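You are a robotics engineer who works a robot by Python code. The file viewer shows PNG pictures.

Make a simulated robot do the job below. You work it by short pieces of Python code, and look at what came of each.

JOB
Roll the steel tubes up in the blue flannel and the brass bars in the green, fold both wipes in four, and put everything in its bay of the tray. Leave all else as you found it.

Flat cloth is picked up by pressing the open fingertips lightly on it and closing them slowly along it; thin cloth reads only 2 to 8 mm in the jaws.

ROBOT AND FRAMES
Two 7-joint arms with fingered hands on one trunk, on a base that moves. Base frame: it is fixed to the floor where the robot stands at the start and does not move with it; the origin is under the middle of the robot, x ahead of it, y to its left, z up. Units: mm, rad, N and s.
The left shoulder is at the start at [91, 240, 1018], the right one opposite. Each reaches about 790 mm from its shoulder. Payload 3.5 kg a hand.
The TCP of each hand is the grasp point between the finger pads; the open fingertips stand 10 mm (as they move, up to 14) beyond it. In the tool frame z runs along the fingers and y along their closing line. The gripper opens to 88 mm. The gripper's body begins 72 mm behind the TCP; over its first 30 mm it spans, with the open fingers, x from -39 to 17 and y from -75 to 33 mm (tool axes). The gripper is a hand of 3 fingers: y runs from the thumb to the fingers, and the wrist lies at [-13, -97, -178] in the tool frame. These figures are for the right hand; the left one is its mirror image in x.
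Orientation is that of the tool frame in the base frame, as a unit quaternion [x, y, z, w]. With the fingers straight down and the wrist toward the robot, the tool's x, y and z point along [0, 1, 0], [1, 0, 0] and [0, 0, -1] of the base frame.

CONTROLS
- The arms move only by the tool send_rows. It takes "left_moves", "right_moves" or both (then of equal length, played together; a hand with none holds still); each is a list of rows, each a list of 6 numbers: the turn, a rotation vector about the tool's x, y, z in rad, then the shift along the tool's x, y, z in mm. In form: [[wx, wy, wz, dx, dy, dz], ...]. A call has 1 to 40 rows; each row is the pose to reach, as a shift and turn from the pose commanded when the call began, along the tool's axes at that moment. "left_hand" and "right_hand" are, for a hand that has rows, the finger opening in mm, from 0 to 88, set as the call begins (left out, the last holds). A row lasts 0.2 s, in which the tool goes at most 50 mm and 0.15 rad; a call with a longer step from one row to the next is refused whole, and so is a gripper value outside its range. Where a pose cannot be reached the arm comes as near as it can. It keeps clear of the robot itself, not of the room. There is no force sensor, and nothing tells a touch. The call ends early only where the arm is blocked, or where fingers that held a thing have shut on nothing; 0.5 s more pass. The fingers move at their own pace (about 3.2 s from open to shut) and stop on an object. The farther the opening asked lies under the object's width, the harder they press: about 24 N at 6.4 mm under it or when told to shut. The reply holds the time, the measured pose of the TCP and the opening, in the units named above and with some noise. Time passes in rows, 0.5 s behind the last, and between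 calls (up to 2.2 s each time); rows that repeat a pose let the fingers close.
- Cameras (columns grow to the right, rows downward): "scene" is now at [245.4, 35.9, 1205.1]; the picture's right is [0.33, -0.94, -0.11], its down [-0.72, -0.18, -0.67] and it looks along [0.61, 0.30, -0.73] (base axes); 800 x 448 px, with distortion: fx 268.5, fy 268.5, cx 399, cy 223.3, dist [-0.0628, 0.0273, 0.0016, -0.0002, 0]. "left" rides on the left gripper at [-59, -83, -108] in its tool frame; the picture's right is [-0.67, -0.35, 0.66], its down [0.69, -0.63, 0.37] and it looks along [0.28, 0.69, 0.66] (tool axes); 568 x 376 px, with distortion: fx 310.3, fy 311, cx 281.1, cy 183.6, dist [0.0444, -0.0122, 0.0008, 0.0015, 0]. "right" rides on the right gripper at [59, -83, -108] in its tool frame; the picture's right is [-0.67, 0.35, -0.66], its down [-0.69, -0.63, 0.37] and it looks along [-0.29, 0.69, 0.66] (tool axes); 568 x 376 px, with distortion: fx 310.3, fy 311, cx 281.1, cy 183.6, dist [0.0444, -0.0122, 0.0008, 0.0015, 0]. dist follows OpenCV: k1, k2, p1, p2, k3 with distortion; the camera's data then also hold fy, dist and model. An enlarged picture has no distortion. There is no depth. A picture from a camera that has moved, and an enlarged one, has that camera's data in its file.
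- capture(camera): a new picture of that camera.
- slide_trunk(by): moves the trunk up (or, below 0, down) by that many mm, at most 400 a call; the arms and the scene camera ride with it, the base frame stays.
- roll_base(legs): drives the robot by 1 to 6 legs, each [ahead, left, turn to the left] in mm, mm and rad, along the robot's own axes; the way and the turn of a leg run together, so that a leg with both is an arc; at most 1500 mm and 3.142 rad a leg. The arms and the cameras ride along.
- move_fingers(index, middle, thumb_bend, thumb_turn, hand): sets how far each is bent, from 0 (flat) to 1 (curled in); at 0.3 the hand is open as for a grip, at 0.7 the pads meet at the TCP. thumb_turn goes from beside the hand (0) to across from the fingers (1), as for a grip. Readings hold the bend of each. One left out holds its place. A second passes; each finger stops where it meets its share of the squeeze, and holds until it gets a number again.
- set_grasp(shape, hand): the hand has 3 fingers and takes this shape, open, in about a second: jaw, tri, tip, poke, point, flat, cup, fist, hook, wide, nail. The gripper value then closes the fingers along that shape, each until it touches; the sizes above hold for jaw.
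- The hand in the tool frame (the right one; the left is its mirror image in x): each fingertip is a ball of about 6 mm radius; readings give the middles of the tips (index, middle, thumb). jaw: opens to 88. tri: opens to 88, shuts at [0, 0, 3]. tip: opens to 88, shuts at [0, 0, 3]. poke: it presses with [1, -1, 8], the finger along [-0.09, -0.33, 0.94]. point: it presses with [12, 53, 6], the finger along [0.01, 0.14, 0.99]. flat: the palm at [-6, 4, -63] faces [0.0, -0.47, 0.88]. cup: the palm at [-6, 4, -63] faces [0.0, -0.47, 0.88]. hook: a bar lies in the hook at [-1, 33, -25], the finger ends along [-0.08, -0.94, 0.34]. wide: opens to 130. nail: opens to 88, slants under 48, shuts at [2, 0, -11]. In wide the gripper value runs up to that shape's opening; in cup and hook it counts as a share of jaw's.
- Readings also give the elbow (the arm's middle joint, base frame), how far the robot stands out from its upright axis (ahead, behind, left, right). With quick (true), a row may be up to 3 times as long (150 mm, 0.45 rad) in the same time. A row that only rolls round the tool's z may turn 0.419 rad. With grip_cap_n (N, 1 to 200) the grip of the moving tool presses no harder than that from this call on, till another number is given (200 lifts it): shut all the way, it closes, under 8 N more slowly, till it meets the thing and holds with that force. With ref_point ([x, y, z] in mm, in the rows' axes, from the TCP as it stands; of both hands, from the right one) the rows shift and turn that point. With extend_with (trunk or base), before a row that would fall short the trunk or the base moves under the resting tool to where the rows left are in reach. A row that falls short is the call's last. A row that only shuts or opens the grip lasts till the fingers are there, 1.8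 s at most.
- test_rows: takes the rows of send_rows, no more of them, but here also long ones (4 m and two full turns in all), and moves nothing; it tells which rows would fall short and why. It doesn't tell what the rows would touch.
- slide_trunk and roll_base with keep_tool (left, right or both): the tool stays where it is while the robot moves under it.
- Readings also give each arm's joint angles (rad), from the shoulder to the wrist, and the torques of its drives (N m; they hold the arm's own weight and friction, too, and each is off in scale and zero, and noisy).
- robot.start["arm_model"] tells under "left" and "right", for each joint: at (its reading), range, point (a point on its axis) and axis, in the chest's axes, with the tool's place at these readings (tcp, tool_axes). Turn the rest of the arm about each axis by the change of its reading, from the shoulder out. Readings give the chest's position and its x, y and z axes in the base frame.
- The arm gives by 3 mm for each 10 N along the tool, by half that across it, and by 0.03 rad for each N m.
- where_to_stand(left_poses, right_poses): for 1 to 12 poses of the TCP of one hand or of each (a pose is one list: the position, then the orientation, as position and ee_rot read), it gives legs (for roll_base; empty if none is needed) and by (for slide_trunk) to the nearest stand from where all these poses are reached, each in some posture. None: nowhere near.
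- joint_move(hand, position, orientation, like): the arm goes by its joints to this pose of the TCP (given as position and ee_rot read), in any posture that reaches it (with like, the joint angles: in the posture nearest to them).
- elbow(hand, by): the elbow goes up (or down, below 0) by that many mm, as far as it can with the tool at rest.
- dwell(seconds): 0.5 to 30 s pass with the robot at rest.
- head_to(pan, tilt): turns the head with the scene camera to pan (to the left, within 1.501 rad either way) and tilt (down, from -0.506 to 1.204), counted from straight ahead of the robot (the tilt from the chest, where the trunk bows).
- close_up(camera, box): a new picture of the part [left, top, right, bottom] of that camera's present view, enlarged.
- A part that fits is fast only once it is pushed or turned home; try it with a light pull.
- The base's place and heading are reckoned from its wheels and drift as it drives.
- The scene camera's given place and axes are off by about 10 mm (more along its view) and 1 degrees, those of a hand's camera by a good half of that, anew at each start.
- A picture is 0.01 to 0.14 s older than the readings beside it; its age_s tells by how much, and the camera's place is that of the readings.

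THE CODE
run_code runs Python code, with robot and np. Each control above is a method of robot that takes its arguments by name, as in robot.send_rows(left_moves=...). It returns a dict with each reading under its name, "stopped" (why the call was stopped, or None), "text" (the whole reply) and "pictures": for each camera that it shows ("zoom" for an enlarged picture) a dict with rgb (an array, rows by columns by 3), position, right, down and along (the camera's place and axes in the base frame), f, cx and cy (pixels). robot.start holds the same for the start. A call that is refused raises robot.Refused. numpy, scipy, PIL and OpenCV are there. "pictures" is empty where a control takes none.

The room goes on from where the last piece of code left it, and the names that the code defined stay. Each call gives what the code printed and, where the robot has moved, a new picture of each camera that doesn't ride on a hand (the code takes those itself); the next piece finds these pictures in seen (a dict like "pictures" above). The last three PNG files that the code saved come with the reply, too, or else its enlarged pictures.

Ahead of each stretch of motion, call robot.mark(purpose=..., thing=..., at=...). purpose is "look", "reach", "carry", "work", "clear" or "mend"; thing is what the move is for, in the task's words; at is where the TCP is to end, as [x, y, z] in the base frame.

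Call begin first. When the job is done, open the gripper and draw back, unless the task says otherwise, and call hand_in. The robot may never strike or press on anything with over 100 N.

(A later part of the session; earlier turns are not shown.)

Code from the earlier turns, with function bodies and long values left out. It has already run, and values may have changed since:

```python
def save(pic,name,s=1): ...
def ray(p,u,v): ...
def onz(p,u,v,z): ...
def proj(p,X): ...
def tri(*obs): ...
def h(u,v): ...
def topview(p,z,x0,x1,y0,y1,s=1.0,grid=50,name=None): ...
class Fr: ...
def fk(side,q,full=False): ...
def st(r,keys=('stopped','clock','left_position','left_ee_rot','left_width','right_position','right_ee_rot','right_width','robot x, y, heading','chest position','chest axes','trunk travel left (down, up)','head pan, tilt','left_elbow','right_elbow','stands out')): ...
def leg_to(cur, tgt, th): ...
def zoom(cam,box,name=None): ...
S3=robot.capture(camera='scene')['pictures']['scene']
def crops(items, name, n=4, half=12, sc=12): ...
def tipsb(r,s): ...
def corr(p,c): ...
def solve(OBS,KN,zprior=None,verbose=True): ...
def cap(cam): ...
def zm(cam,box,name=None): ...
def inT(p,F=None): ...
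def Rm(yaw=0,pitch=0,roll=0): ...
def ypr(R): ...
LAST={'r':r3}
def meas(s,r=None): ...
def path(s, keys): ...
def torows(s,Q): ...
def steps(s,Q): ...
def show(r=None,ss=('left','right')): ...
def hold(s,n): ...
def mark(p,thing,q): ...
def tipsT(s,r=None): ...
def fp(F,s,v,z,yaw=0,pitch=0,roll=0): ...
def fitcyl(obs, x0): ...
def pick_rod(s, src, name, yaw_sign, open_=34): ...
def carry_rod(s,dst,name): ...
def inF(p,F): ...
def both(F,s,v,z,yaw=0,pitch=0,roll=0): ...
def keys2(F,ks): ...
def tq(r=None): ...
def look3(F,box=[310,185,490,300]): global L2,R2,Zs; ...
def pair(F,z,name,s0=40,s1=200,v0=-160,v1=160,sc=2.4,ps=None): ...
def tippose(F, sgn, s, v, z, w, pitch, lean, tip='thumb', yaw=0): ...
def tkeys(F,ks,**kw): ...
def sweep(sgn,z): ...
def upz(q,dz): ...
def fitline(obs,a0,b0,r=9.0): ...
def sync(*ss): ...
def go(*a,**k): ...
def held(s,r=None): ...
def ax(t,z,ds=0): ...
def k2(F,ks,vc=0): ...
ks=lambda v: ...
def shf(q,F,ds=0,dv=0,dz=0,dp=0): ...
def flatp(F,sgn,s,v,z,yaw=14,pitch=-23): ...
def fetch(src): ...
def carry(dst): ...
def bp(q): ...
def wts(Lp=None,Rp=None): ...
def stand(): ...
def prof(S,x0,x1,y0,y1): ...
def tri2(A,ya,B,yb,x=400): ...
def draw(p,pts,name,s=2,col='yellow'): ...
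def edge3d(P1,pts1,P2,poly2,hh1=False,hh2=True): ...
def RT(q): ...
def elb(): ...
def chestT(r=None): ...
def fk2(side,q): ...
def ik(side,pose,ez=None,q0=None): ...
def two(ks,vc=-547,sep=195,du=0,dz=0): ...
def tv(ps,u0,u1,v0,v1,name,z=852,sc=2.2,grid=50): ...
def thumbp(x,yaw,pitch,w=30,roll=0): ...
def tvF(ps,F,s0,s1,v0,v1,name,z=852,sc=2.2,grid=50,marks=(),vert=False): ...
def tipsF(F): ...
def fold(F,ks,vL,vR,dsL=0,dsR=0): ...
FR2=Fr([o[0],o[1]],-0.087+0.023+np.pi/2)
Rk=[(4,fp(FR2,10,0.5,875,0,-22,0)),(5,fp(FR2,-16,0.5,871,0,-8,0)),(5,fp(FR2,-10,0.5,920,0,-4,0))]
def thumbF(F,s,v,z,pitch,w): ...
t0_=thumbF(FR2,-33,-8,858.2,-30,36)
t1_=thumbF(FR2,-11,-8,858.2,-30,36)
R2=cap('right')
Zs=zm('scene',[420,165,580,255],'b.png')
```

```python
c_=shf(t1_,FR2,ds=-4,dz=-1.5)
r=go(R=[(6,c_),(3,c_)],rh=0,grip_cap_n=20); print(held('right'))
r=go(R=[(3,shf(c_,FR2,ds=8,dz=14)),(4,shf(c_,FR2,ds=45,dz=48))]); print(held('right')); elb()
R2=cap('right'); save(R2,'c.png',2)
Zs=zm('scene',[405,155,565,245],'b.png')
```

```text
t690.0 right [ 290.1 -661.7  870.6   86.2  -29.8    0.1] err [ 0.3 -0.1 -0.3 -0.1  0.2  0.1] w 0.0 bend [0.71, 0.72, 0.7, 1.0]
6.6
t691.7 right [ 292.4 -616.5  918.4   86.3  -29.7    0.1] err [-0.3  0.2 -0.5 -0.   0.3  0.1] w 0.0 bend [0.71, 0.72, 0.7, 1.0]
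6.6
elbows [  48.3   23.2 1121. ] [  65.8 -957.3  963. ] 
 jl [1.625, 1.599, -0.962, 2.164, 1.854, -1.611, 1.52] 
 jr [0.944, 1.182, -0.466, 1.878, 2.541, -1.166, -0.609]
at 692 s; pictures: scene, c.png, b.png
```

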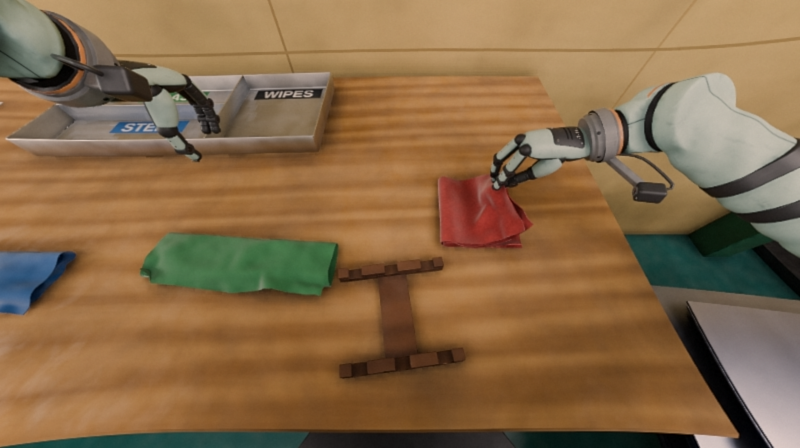

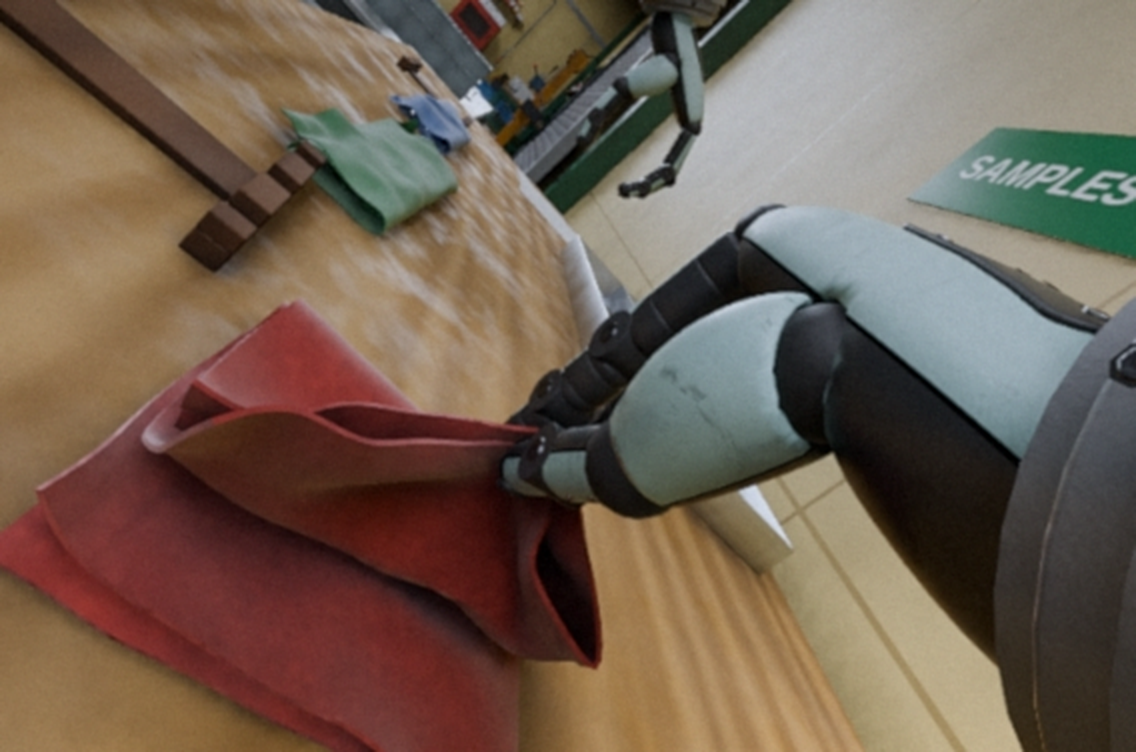

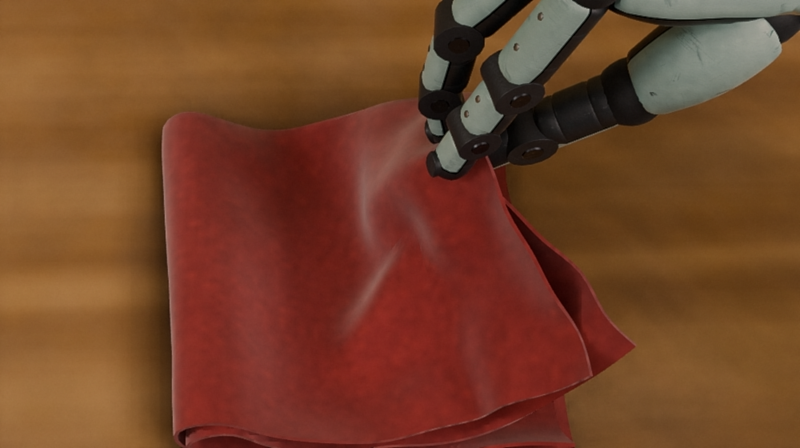

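```python
S=cap('scene'); P=inF(S,FR2); print(onz(P,521,247,852),onz(P,440,242,860))
e_=shf(c_,FR2,ds=13,dz=1)
r=go(R=[(4,shf(e_,FR2,ds=6,dz=16)),(3,e_)])
mark('clear','red wipe',upz(e_,50))
r=go(R=[(4,shf(e_,FR2,ds=-6,dz=2,dp=3)),(3,shf(e_,FR2,ds=-24,dz=3,dp=8)),(6,shf(e_,FR2,ds=-30,dz=60,dp=22))],rh=24); elb()
R2=cap('right'); save(R2,'c.png',2)
Zs=zm('scene',[415,165,575,255],'b.png'); tvF([Zs,R2],FR2,-50,150,-90,90,'a.png',sc=3.2,grid=20,z=857)
```

```text
[  4.3  61.7 852. ] [128.6  62.  860. ]
t693.5 right [ 290.7 -649.   871.7   86.2  -29.9    0.1] err [ 0.2 -0.4 -0.2 -0.1  0.1  0.1] w 0.0 bend [0.71, 0.72, 0.7, 1.0]
t696.5 right [ 288.9 -678.9  931.8   86.1   -7.9   -0.1] err [ 0.2 -0.4 -0.1 -0.2  0.1 -0.1] w 25.2 bend [0.59, 0.59, 0.58, 1.0]
elbows [  48.3   23.2 1121. ] [  66.5 -968.1 1030. ] 
 jl [1.623, 1.599, -0.963, 2.164, 1.852, -1.611, 1.52] 
 jr [1.162, 1.354, -0.595, 1.866, 2.538, -1.459, -0.363]
at 696 s; pictures: scene, c.png, b.png, a.png
```

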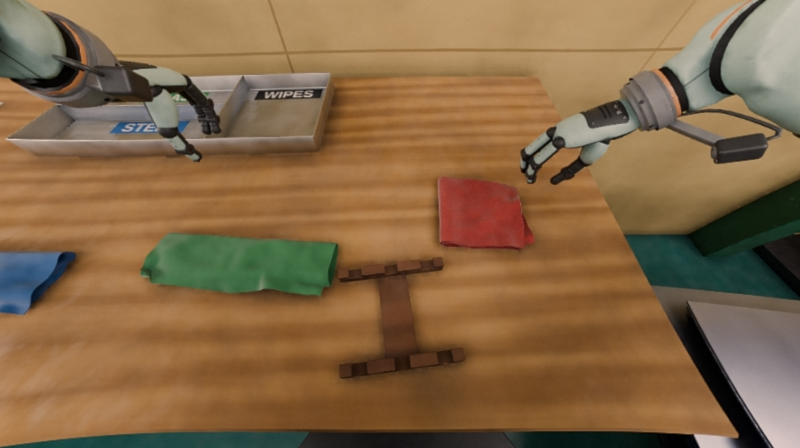

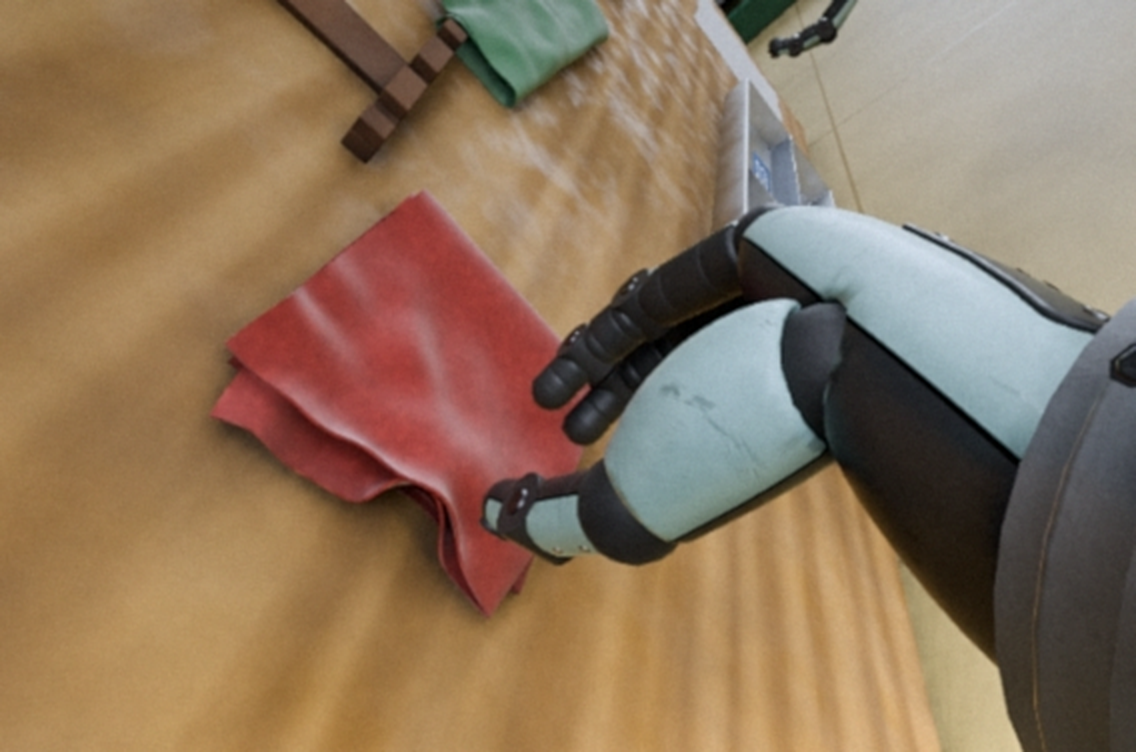

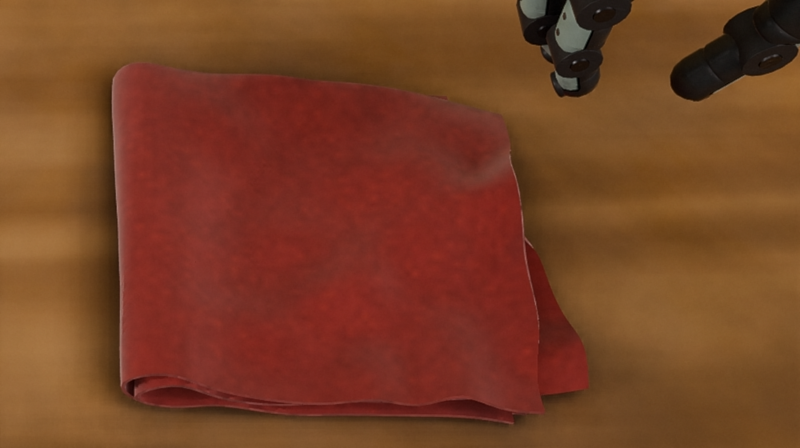

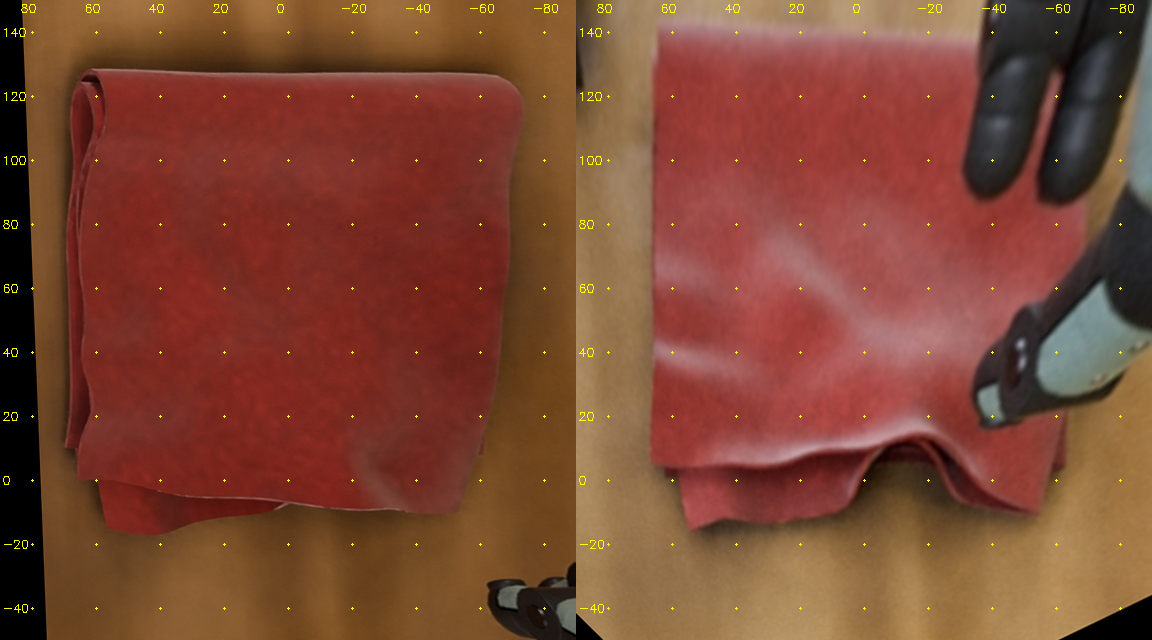

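```python
qR=np.array([315,-625,985,0,0,0.]); qL=np.array([315,-315,985,0,0,0.])
mark('clear','red wipe',qR)
r=go(L=[(15,qL)],R=[(4,[295,-665,970,72,-5,0]),(11,qR)],lh=26,rh=26); elb()
robot.mark(purpose='look',thing='way to the white wipe',at=r['right_position'])
r=robot.head_to(pan=1.1,tilt=0.6); LAST['r']=r
Sl=cap('scene'); save(Sl,'a.png',1.6)
```

```text
Traceback (most recent call last):
  File "code244", line 3, in <module>
    r=go(L=[(15,qL)],R=[(4,[295,-665,970,72,-5,0]),(11,qR)],lh=26,rh=26); elb()
  File "code53", line 7, in go
    r=_go(*a,**k)
  File "code13", line 36, in go
    r=robot.send_rows(**a,**kw);LAST['r']=r
Refused: row 8 steps farther than a row can; nothing moved
at 696 s; pictures: scene
```

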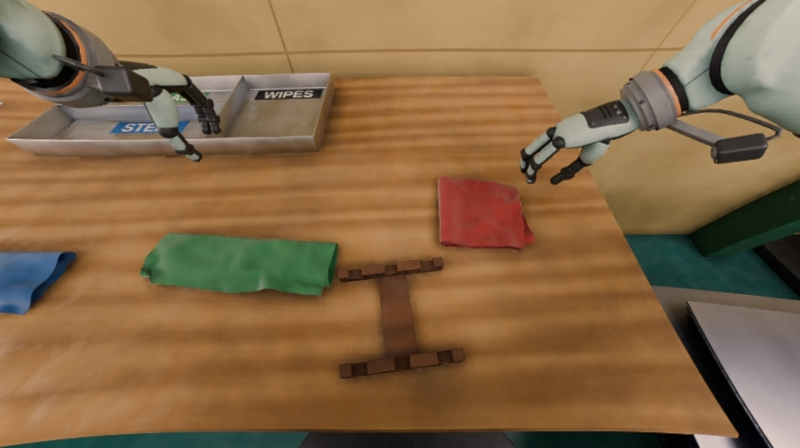

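```python
qR=np.array([335,-575,975,8,0,0.])
mark('clear','red wipe',qR)
r=go(R=[(5,[298,-660,965,64,-5,0]),(11,qR)],rh=26); elb()
robot.mark(purpose='look',thing='way to the white wipe',at=r['right_position'])
r=robot.head_to(pan=1.1,tilt=0.6); LAST['r']=r
Sl=cap('scene'); save(Sl,'a.png',1.6)
```

```text
t700.4 right [ 335.5 -574.5  974.4    8.     0.1   -0.1] err [ 0.5  0.5 -0.6 -0.   0.1 -0.1] w 27.0 bend [0.58, 0.58, 0.58, 1.0]
elbows [  47.4   23.5 1121. ] [ 155.  -873.8 1118. ] 
 jl [1.623, 1.599, -0.962, 2.166, 1.852, -1.611, 1.52] 
 jr [1.854, 1.089, -1.141, 2.039, 1.777, -1.752, 1.784]
at 702 s; pictures: scene, a.png
```

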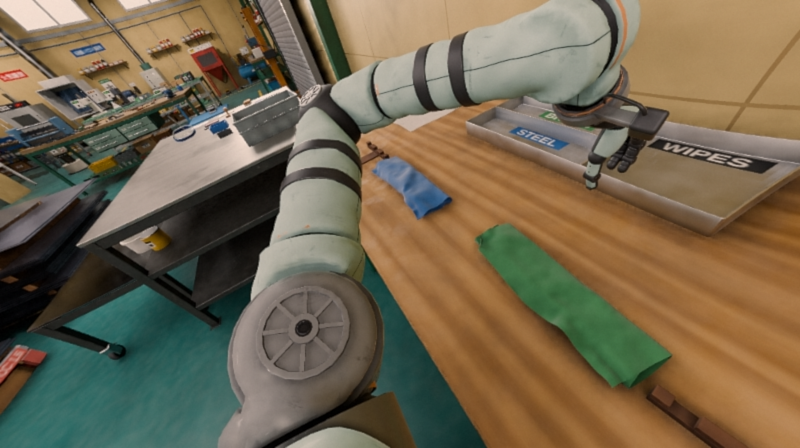

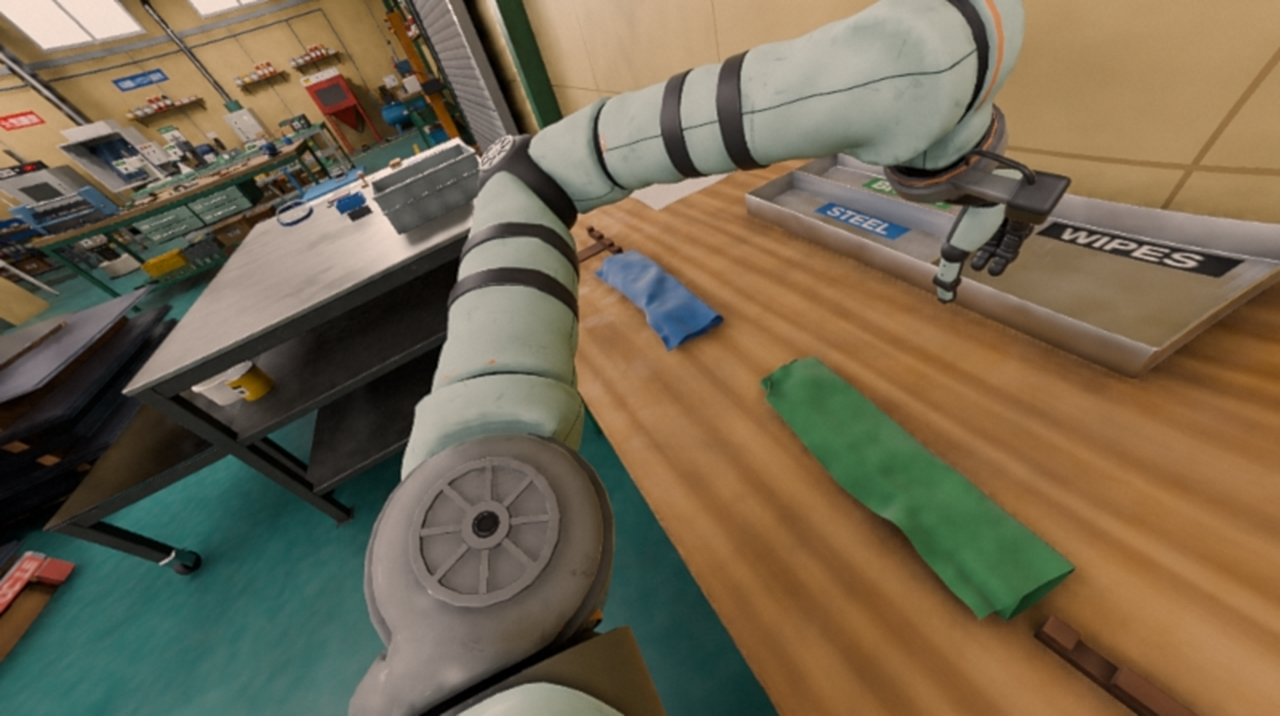

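```python
P=inT(Sl); print(P['position'])
print('foot',onz(P,216,325,0))
for z in (750,800,850,900,950): print(z,'corner',onz(P,78,244,z),'edge',onz(P,290,147,z),'box base',onz(P,250,147,z),onz(P,293,130,z))
A=inT(S3); print('S3 corner',[onz(A,96,256,z) for z in (750,800,850,900)],'S3 foot',onz(A,222,358,0))
for z in (900,950,1000,1050): print(z,'box top',onz(P,232,116,z),onz(P,298,94,z))
zm('scene',[200,60,360,170],'a.png')
```

```text
[ -17.2 -373.2 1239.3]
foot [-977.9 1034.5    0. ]
750 corner [-1103.8  1186.1   750. ] edge [ -23.4 1113.9  750. ] box base [-230.5 1431.5  750. ] [  41.4 1367.5  750. ]
800 corner [-992.7 1026.8  800. ] edge [-22.8 961.9 800. ] box base [-208.7 1247.1  800. ] [  35.4 1189.6  800. ]
850 corner [-881.7  867.4  850. ] edge [-22.1 810.  850. ] box base [-186.9 1062.7  850. ] [  29.4 1011.7  850. ]
900 corner [-770.7  708.1  900. ] edge [-21.5 658.  900. ] box base [-165.1  878.2  900. ] [ 23.4 833.8 900. ]
950 corner [-659.6  548.7  950. ] edge [-20.9 506.  950. ] box base [-143.3  693.8  950. ] [ 17.5 656.  950. ]
S3 corner [array([ 218.9, 1077.7,  750. ]), array([ 182.2, 1006.6,  800. ]), array([145.5, 935.5, 850. ]), array([108.8, 864.4, 900. ])] S3 foot [ 148.7 1041.7    0. ]
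900 box top [-243.  1675.6  900. ] [ 174.  1464.9  900. ]
950 box top [-209.7 1373.7  950. ] [ 145.9 1194.   950. ]
1000 box top [-176.5 1071.7 1000. ] [ 117.7  923.1 1000. ]
1050 box top [-143.2  769.8 1050. ] [  89.5  652.2 1050. ]
at 702 s; pictures: a.png
```

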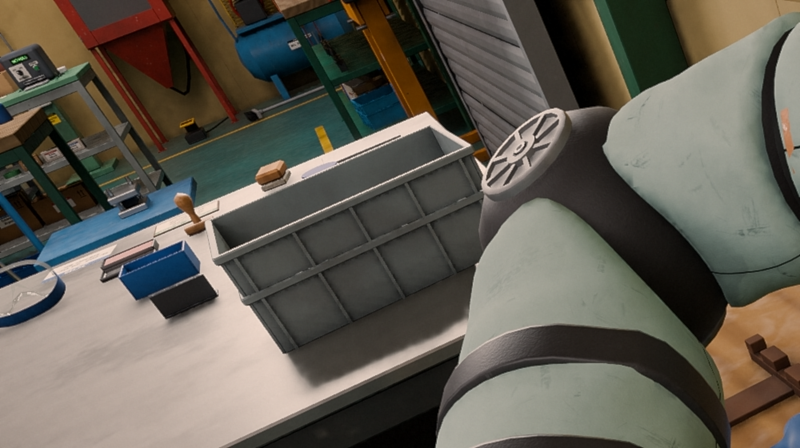

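```python
mark('reach','white wipe',[385,700,985,0,0,0])
r=robot.head_to(pan=0,tilt=0.66); LAST['r']=r
r=robot.roll_base(legs=[[50,915,0]]); LAST['r']=r; print(r['stopped']); sync(); show(); print(stand()); elb()
Sw=cap('scene'); L2=cap('left'); R2=cap('right'); save(L2,'b.png',2); save(R2,'c.png',2)
o=robot.where_to_stand(left_poses=[bp([603,690,860,0,0,0])],right_poses=[bp([610,462,860,0,0,0])]); print(o['text'])
```

```text
None
t708.8 left [378.8 705.5 985.2  -0.4   0.2  -0.1] err [0. 0. 0. 0. 0. 0.] w 40.3 bend [0.52, 0.51, 0.51, 1.0]
t708.8 right [393.1 346.4 974.4   8.    0.1  -0.1] err [0. 0. 0. 0. 0. 0.] w 27.0 bend [0.58, 0.58, 0.58, 1.0]
(array([-144.4,  453.2]), np.float64(-0.5485075350682609))
elbows [ 106.5  945.4 1121. ] [ 212.9   47.5 1119. ] 
 jl [1.623, 1.599, -0.963, 2.166, 1.852, -1.611, 1.52] 
 jr [1.854, 1.093, -1.141, 2.04, 1.778, -1.752, 1.782]
legs: [[75.0, 0.0, 0.0]]
by: 0.0
at 709 s; pictures: scene, b.png, c.png
```

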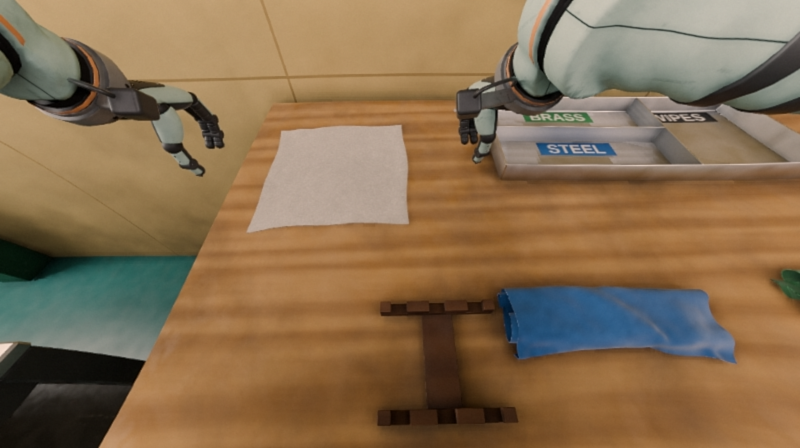

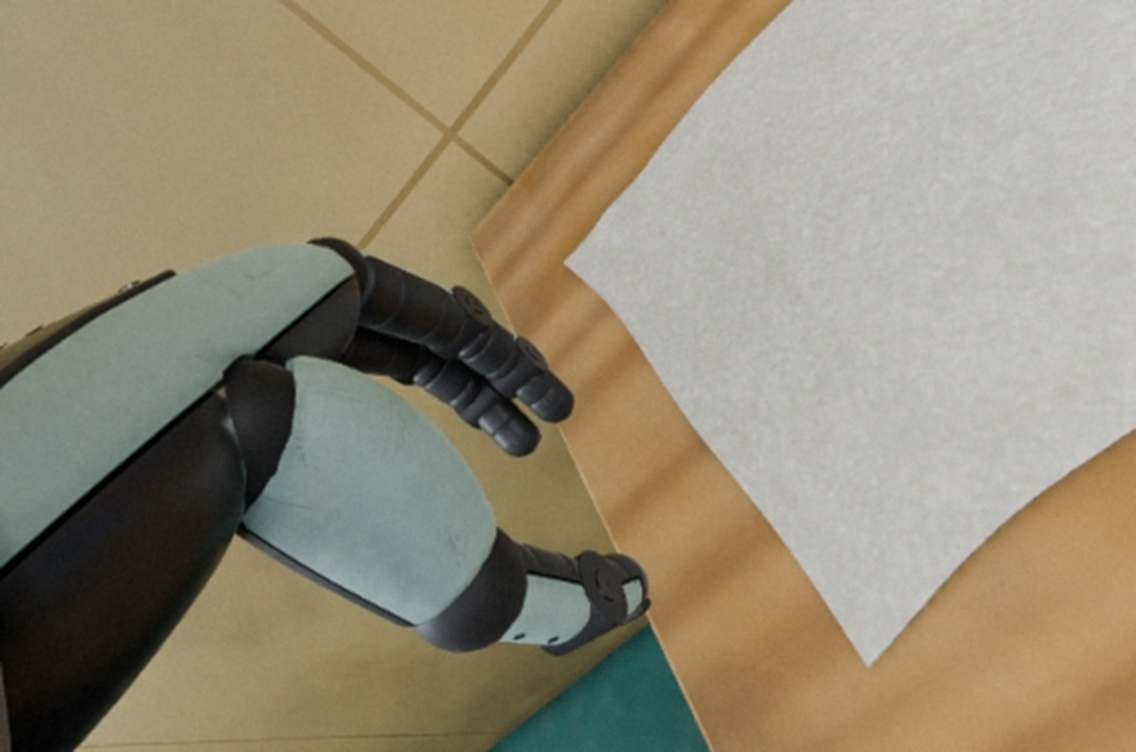

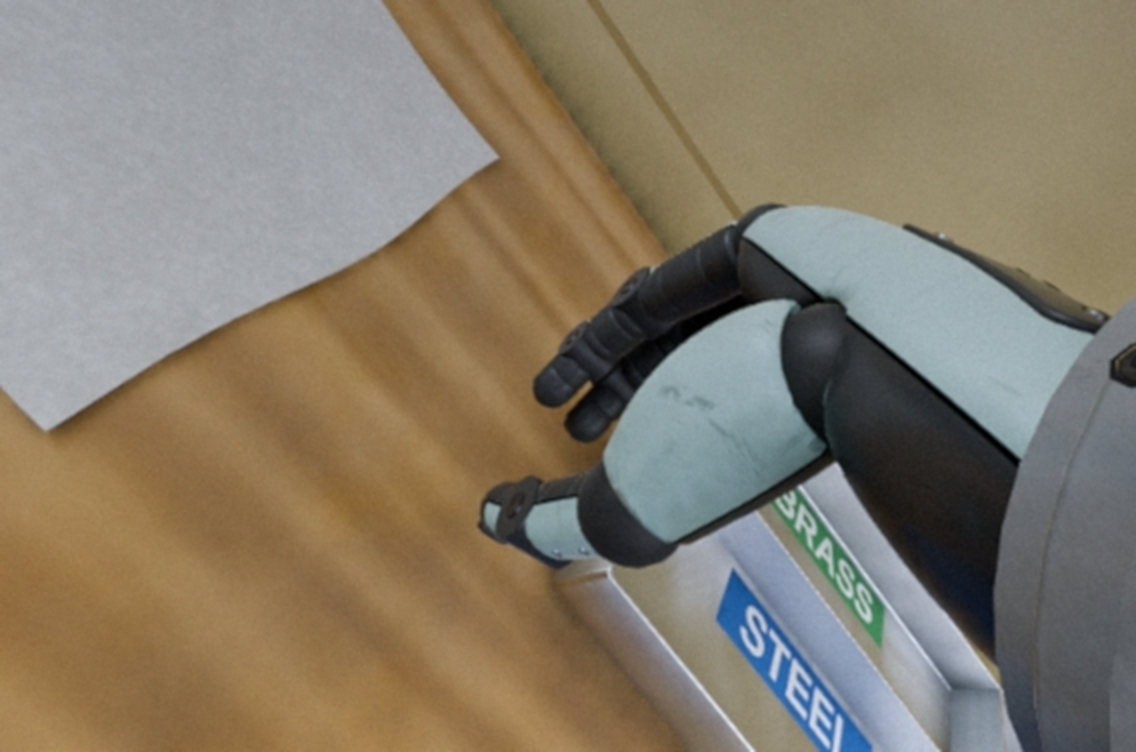

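```python
Zw=zm('scene',[225,112,445,236],'a.png')
A=inT(L2); B=inT(R2); P=inT(Sw)
print('NL',onz(A,*h(871,667),852),onz(P,248,232,852)); print('FL',onz(A,*h(565,263),852),onz(P,281,131,852))
print('NR',onz(B,*h(48,432),852),onz(P,409,223.5,852)); print('FR',onz(B,*h(501,157),852),onz(P,401.5,125,852))
print('table left',onz(P,100,447,850),onz(P,273,103,850),'rack',onz(P,381,302,872),onz(P,493,300,872),'tray NL',onz(P,505,166,888))
tv([Sw],300,680,380,790,'b.png',sc=2.2)
```

```text
NL [341.2 703.7 852. ] [342.  700.5 852. ]
FL [614.7 711.  852. ] [614.1 710.6 852. ]
NR [352.6 433.4 852. ] [351.7 433.2 852. ]
FR [628.  439.4 852. ] [623.4 438.8 852. ]
table left [ 71.  775.5 850. ] [736.2 762.3 850. ] rack [214.  475.6 872. ] [212.6 328.9 872. ] tray NL [446.4 259.7 888. ]
at 709 s; pictures: a.png, b.png
```

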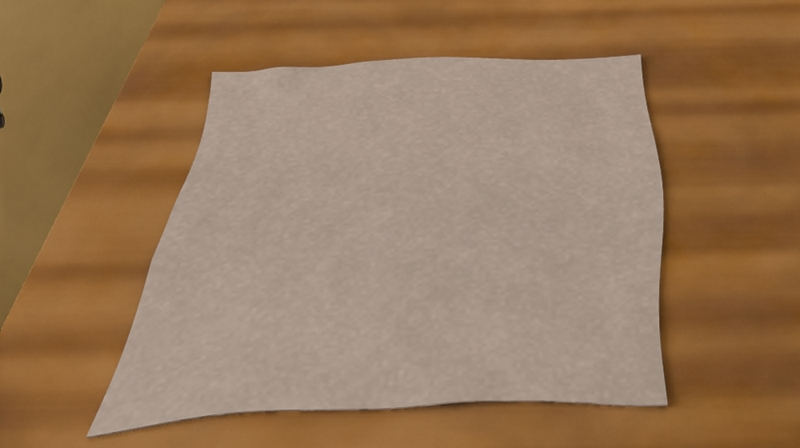

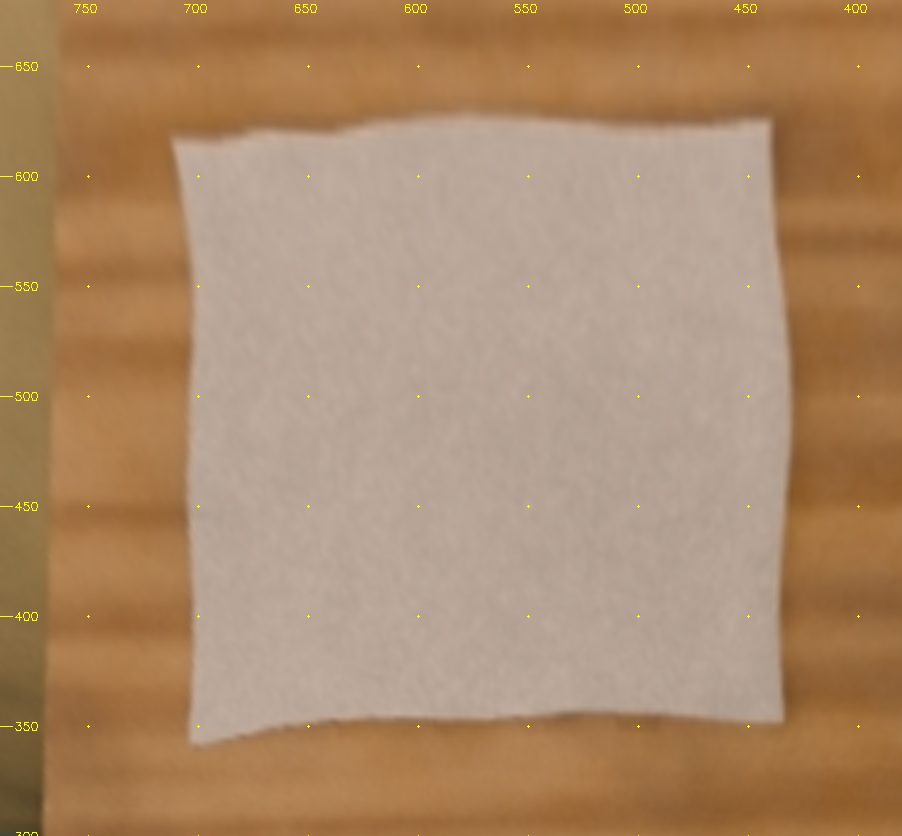

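```python
FW=Fr([347,568],0.033)
hL=fp(FW,257,112,893,0,0,0); hR=fp(FW,260,-112,893,6,0,0)
mark('reach','white wipe',hL)
r=robot.roll_base(legs=[[44,0,0]]); LAST['r']=r; print(r['stopped']); sync(); print(stand())
for s_,q_ in (('left',hL),('right',hR)): print(s_,[float(x) for x in ik(s_,upz(q_,-33),1060)[0]])
r=go(L=[(6,fp(FW,215,118,935,0,0,0)),(4,hL)],R=[(6,fp(FW,215,-135,935,6,0,0)),(4,hR)],lh=26,rh=26); elb()
L2=cap('left'); R2=cap('right'); Zs=zm('scene',[215,115,455,250],'b.png')
print(np.array(tipsF(FW)))
tvF([L2,R2,Zs],FW,200,310,-160,160,'a.png',sc=3,grid=20,marks=tipsF(FW),vert=True,z=851.5)
```

```text
None
(array([-102.7,  447.8]), np.float64(-0.49121175555517854))
left [1.63, 1.09, -1.3, 1.43, 1.48, -1.21, 1.22]
right [1.87, 0.42, -1.42, 0.95, 1.51, -1.23, 1.27]
t712.7 left [600.3 688.8 893.1   1.8   0.1  -0.1] err [ 0.1  0.4  0.1 -0.1  0.1 -0.1] w 25.2 bend [0.58, 0.58, 0.58, 1.0]
t712.7 right [610.7 464.9 893.1   7.9   0.2  -0.1] err [ 0.1  0.2  0.1 -0.   0.2 -0.1] w 27.0 bend [0.58, 0.58, 0.58, 1.0]
elbows [ 263.4  861.8 1046. ] [ 316.   228.4 1053. ] 
 jl [1.545, 1.075, -1.037, 1.44, 1.497, -1.428, 1.211] 
 jr [1.819, 0.414, -1.171, 0.976, 1.438, -1.428, 1.262]
[[ 274.5  107.1  888.9]
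 [ 277.1  121.1  889.7]
 [ 236.6  112.9  890.6]
 [ 278.8 -105.2  890.6]
 [ 280.2 -118.5  889.6]
 [ 240.1 -113.7  891.3]]
at 713 s; pictures: scene, b.png, a.png
```

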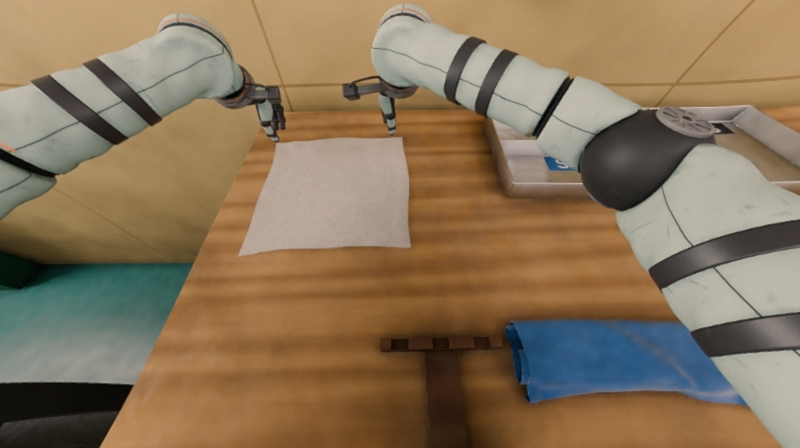

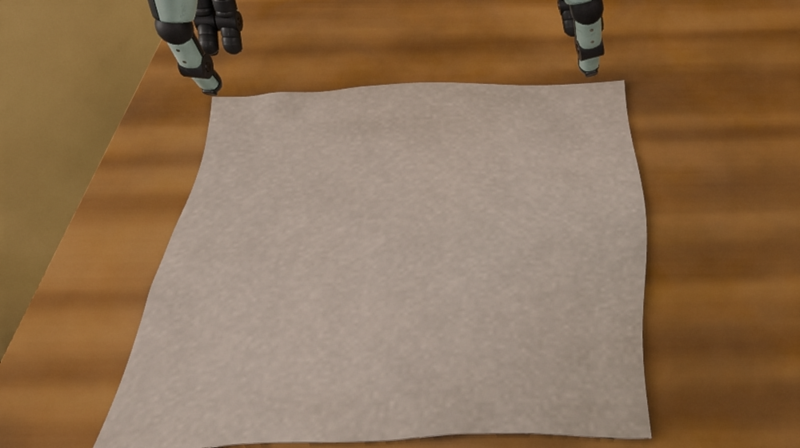

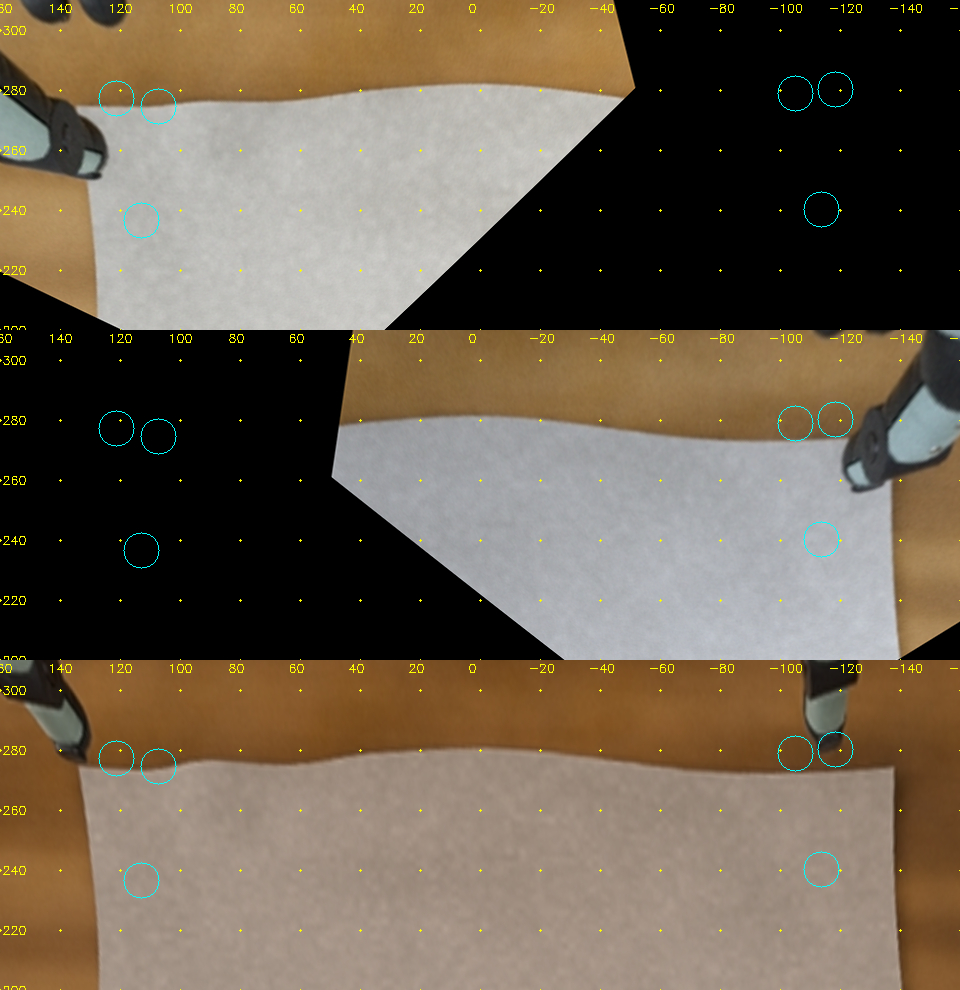

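```python
gL=fp(FW,260.5,109,858.4,0,0,0); gR=fp(FW,259,-114.5,858.4,2,0,0)
r=go(L=[(3,upz(gL,10)),(3,gL)],R=[(3,upz(gR,10)),(3,gR)]); print(np.array(tipsF(FW)))
cL=shf(gL,FW,ds=-8); cR=shf(gR,FW,ds=-8); mark('work','white wipe',cL)
r=go(L=[(5,cL),(3,cL)],R=[(5,cR),(3,cR)],lh=0,rh=0,grip_cap_n=20); print(held('left'),held('right')); elb()
L2=cap('left'); R2=cap('right'); save(L2,'b.png',2); save(R2,'c.png',2)
Zs=zm('scene',[215,115,455,250],'a.png')
```

```text
t714.2 left [603.  685.9 860.5   1.8   0.    0. ] err [-0.8  0.3  2.1 -0.1  0.   0. ] w 25.2 bend [0.58, 0.58, 0.58, 1.0]
t714.2 right [609.6 463.  860.3   4.2   0.1   0.1] err [-0.1  0.9  1.9  0.3  0.1  0.1] w 27.4 bend [0.58, 0.58, 0.57, 1.0]
[[ 279.   104.6  857.2]
 [ 279.8  118.1  857.1]
 [ 239.9  109.3  858.6]
 [ 278.1 -108.2  857.9]
 [ 278.6 -121.6  856.8]
 [ 238.9 -114.2  858.4]]
t717.4 left [596.4 685.1 861.4   1.8  -0.1  -0.1] err [ 0.7 -0.2  3.  -0.1 -0.1 -0.1] w 0.0 bend [0.7, 0.71, 0.7, 1.0]
t717.4 right [602.3 462.7 861.5   4.   -0.2   0.1] err [ 0.7  0.9  3.1  0.1 -0.2  0.1] w 0.0 bend [0.7, 0.71, 0.7, 1.0]
10.8 10.8
elbows [ 262.4  862.1 1030. ] [ 316.3  223.1 1036. ] 
 jl [1.485, 1.061, -1.045, 1.461, 1.424, -1.372, 1.234] 
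 jr [1.766, 0.417, -1.204, 1.038, 1.367, -1.429, 1.4]
at 720 s; pictures: scene, b.png, c.png, a.png
```

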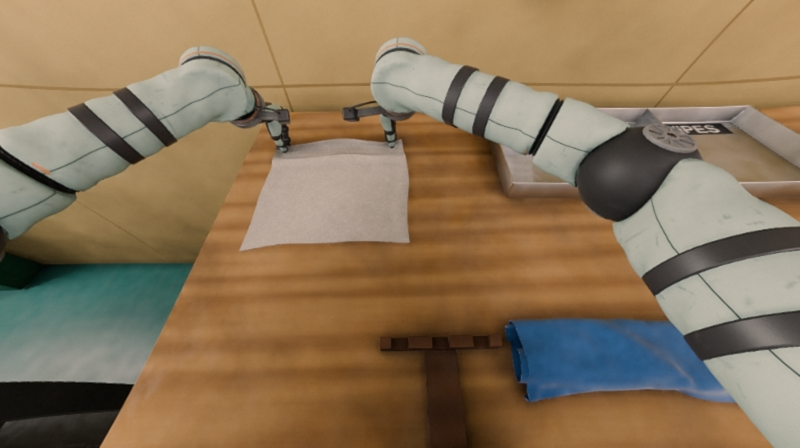

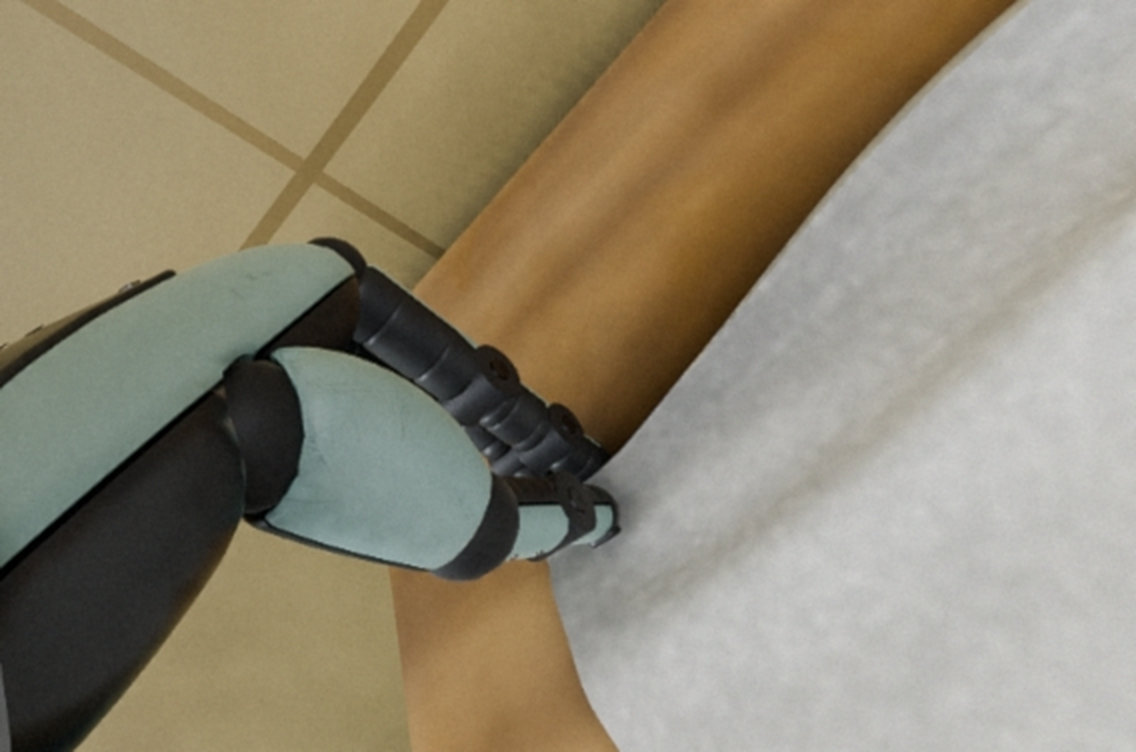

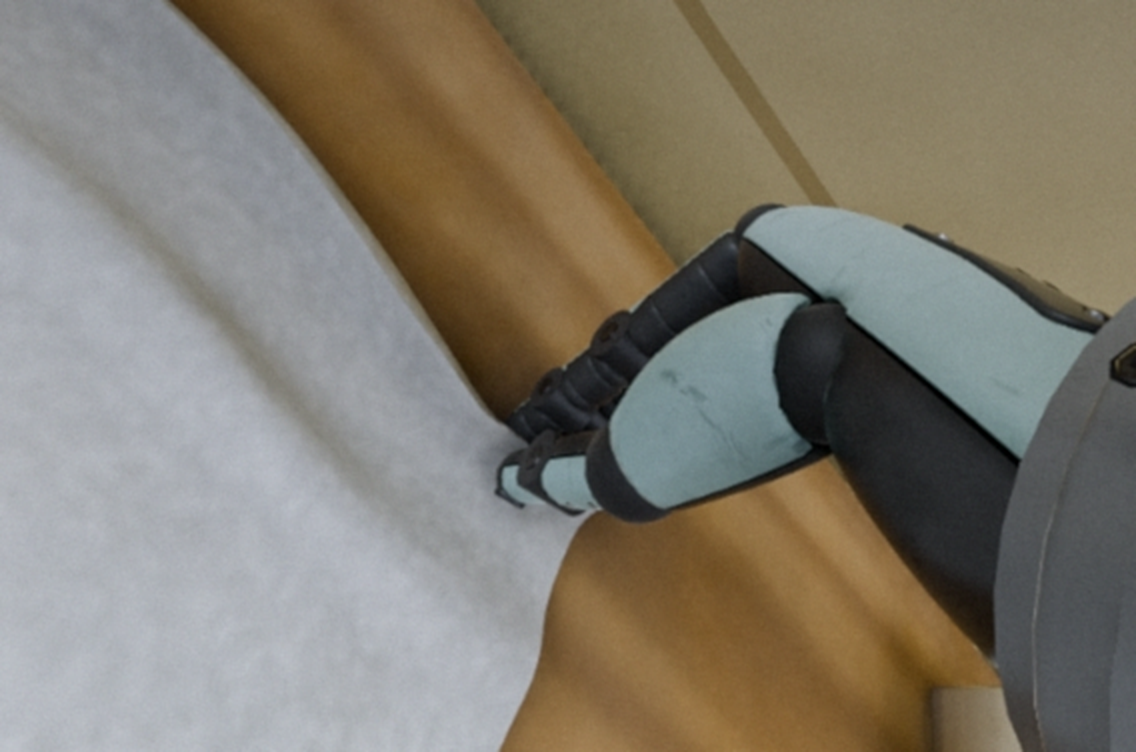

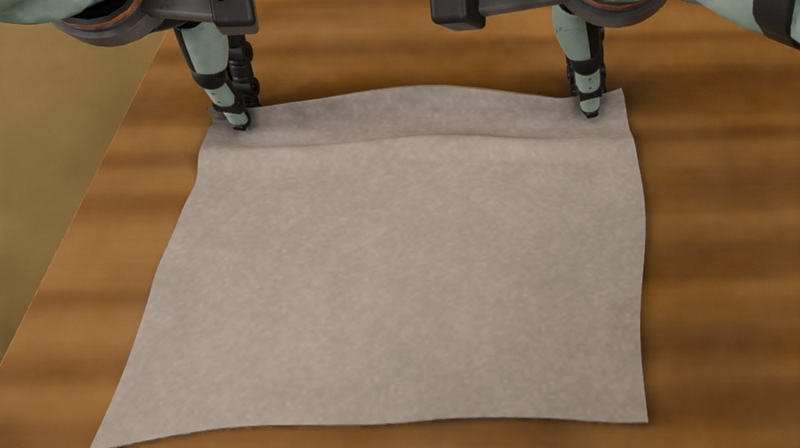

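```python
Lk,Rk=fold(FW,[(2,251,867,0),(3,232,892,0),(3,195,932,0),(4,140,966,-2),(4,86,938,-4),(4,48,897,-5)],109,-114.5)
mark('work','white wipe',Lk[-1][1])
r=go(L=Lk,R=Rk); elb(); print(held('left'),held('right'))
L2=cap('left'); R2=cap('right'); save(L2,'b.png',2); save(R2,'c.png',2)
Zs=zm('scene',[190,140,470,297],'a.png')
```

```text
t725.4 left [390.9 678.6 896.4   2.   -4.6  -0.1] err [-0.4  0.1 -0.6  0.1  0.4 -0.1] w 0.0 bend [0.7, 0.7, 0.7, 1.0]
t725.4 right [398.6 455.6 896.7   1.9  -4.8  -0. ] err [-0.1  0.5 -0.3 -0.   0.2 -0. ] w 0.0 bend [0.7, 0.71, 0.7, 1.0]
elbows [ 157.8  947.7 1090. ] [ 306.4  153.7 1100. ] 
 jl [1.428, 1.555, -1.04, 2.433, 1.431, -1.562, 1.873] 
 jr [1.909, 0.703, -1.375, 2.068, 1.583, -1.923, 2.384]
10.7 10.8
at 726 s; pictures: scene, b.png, c.png, a.png
```

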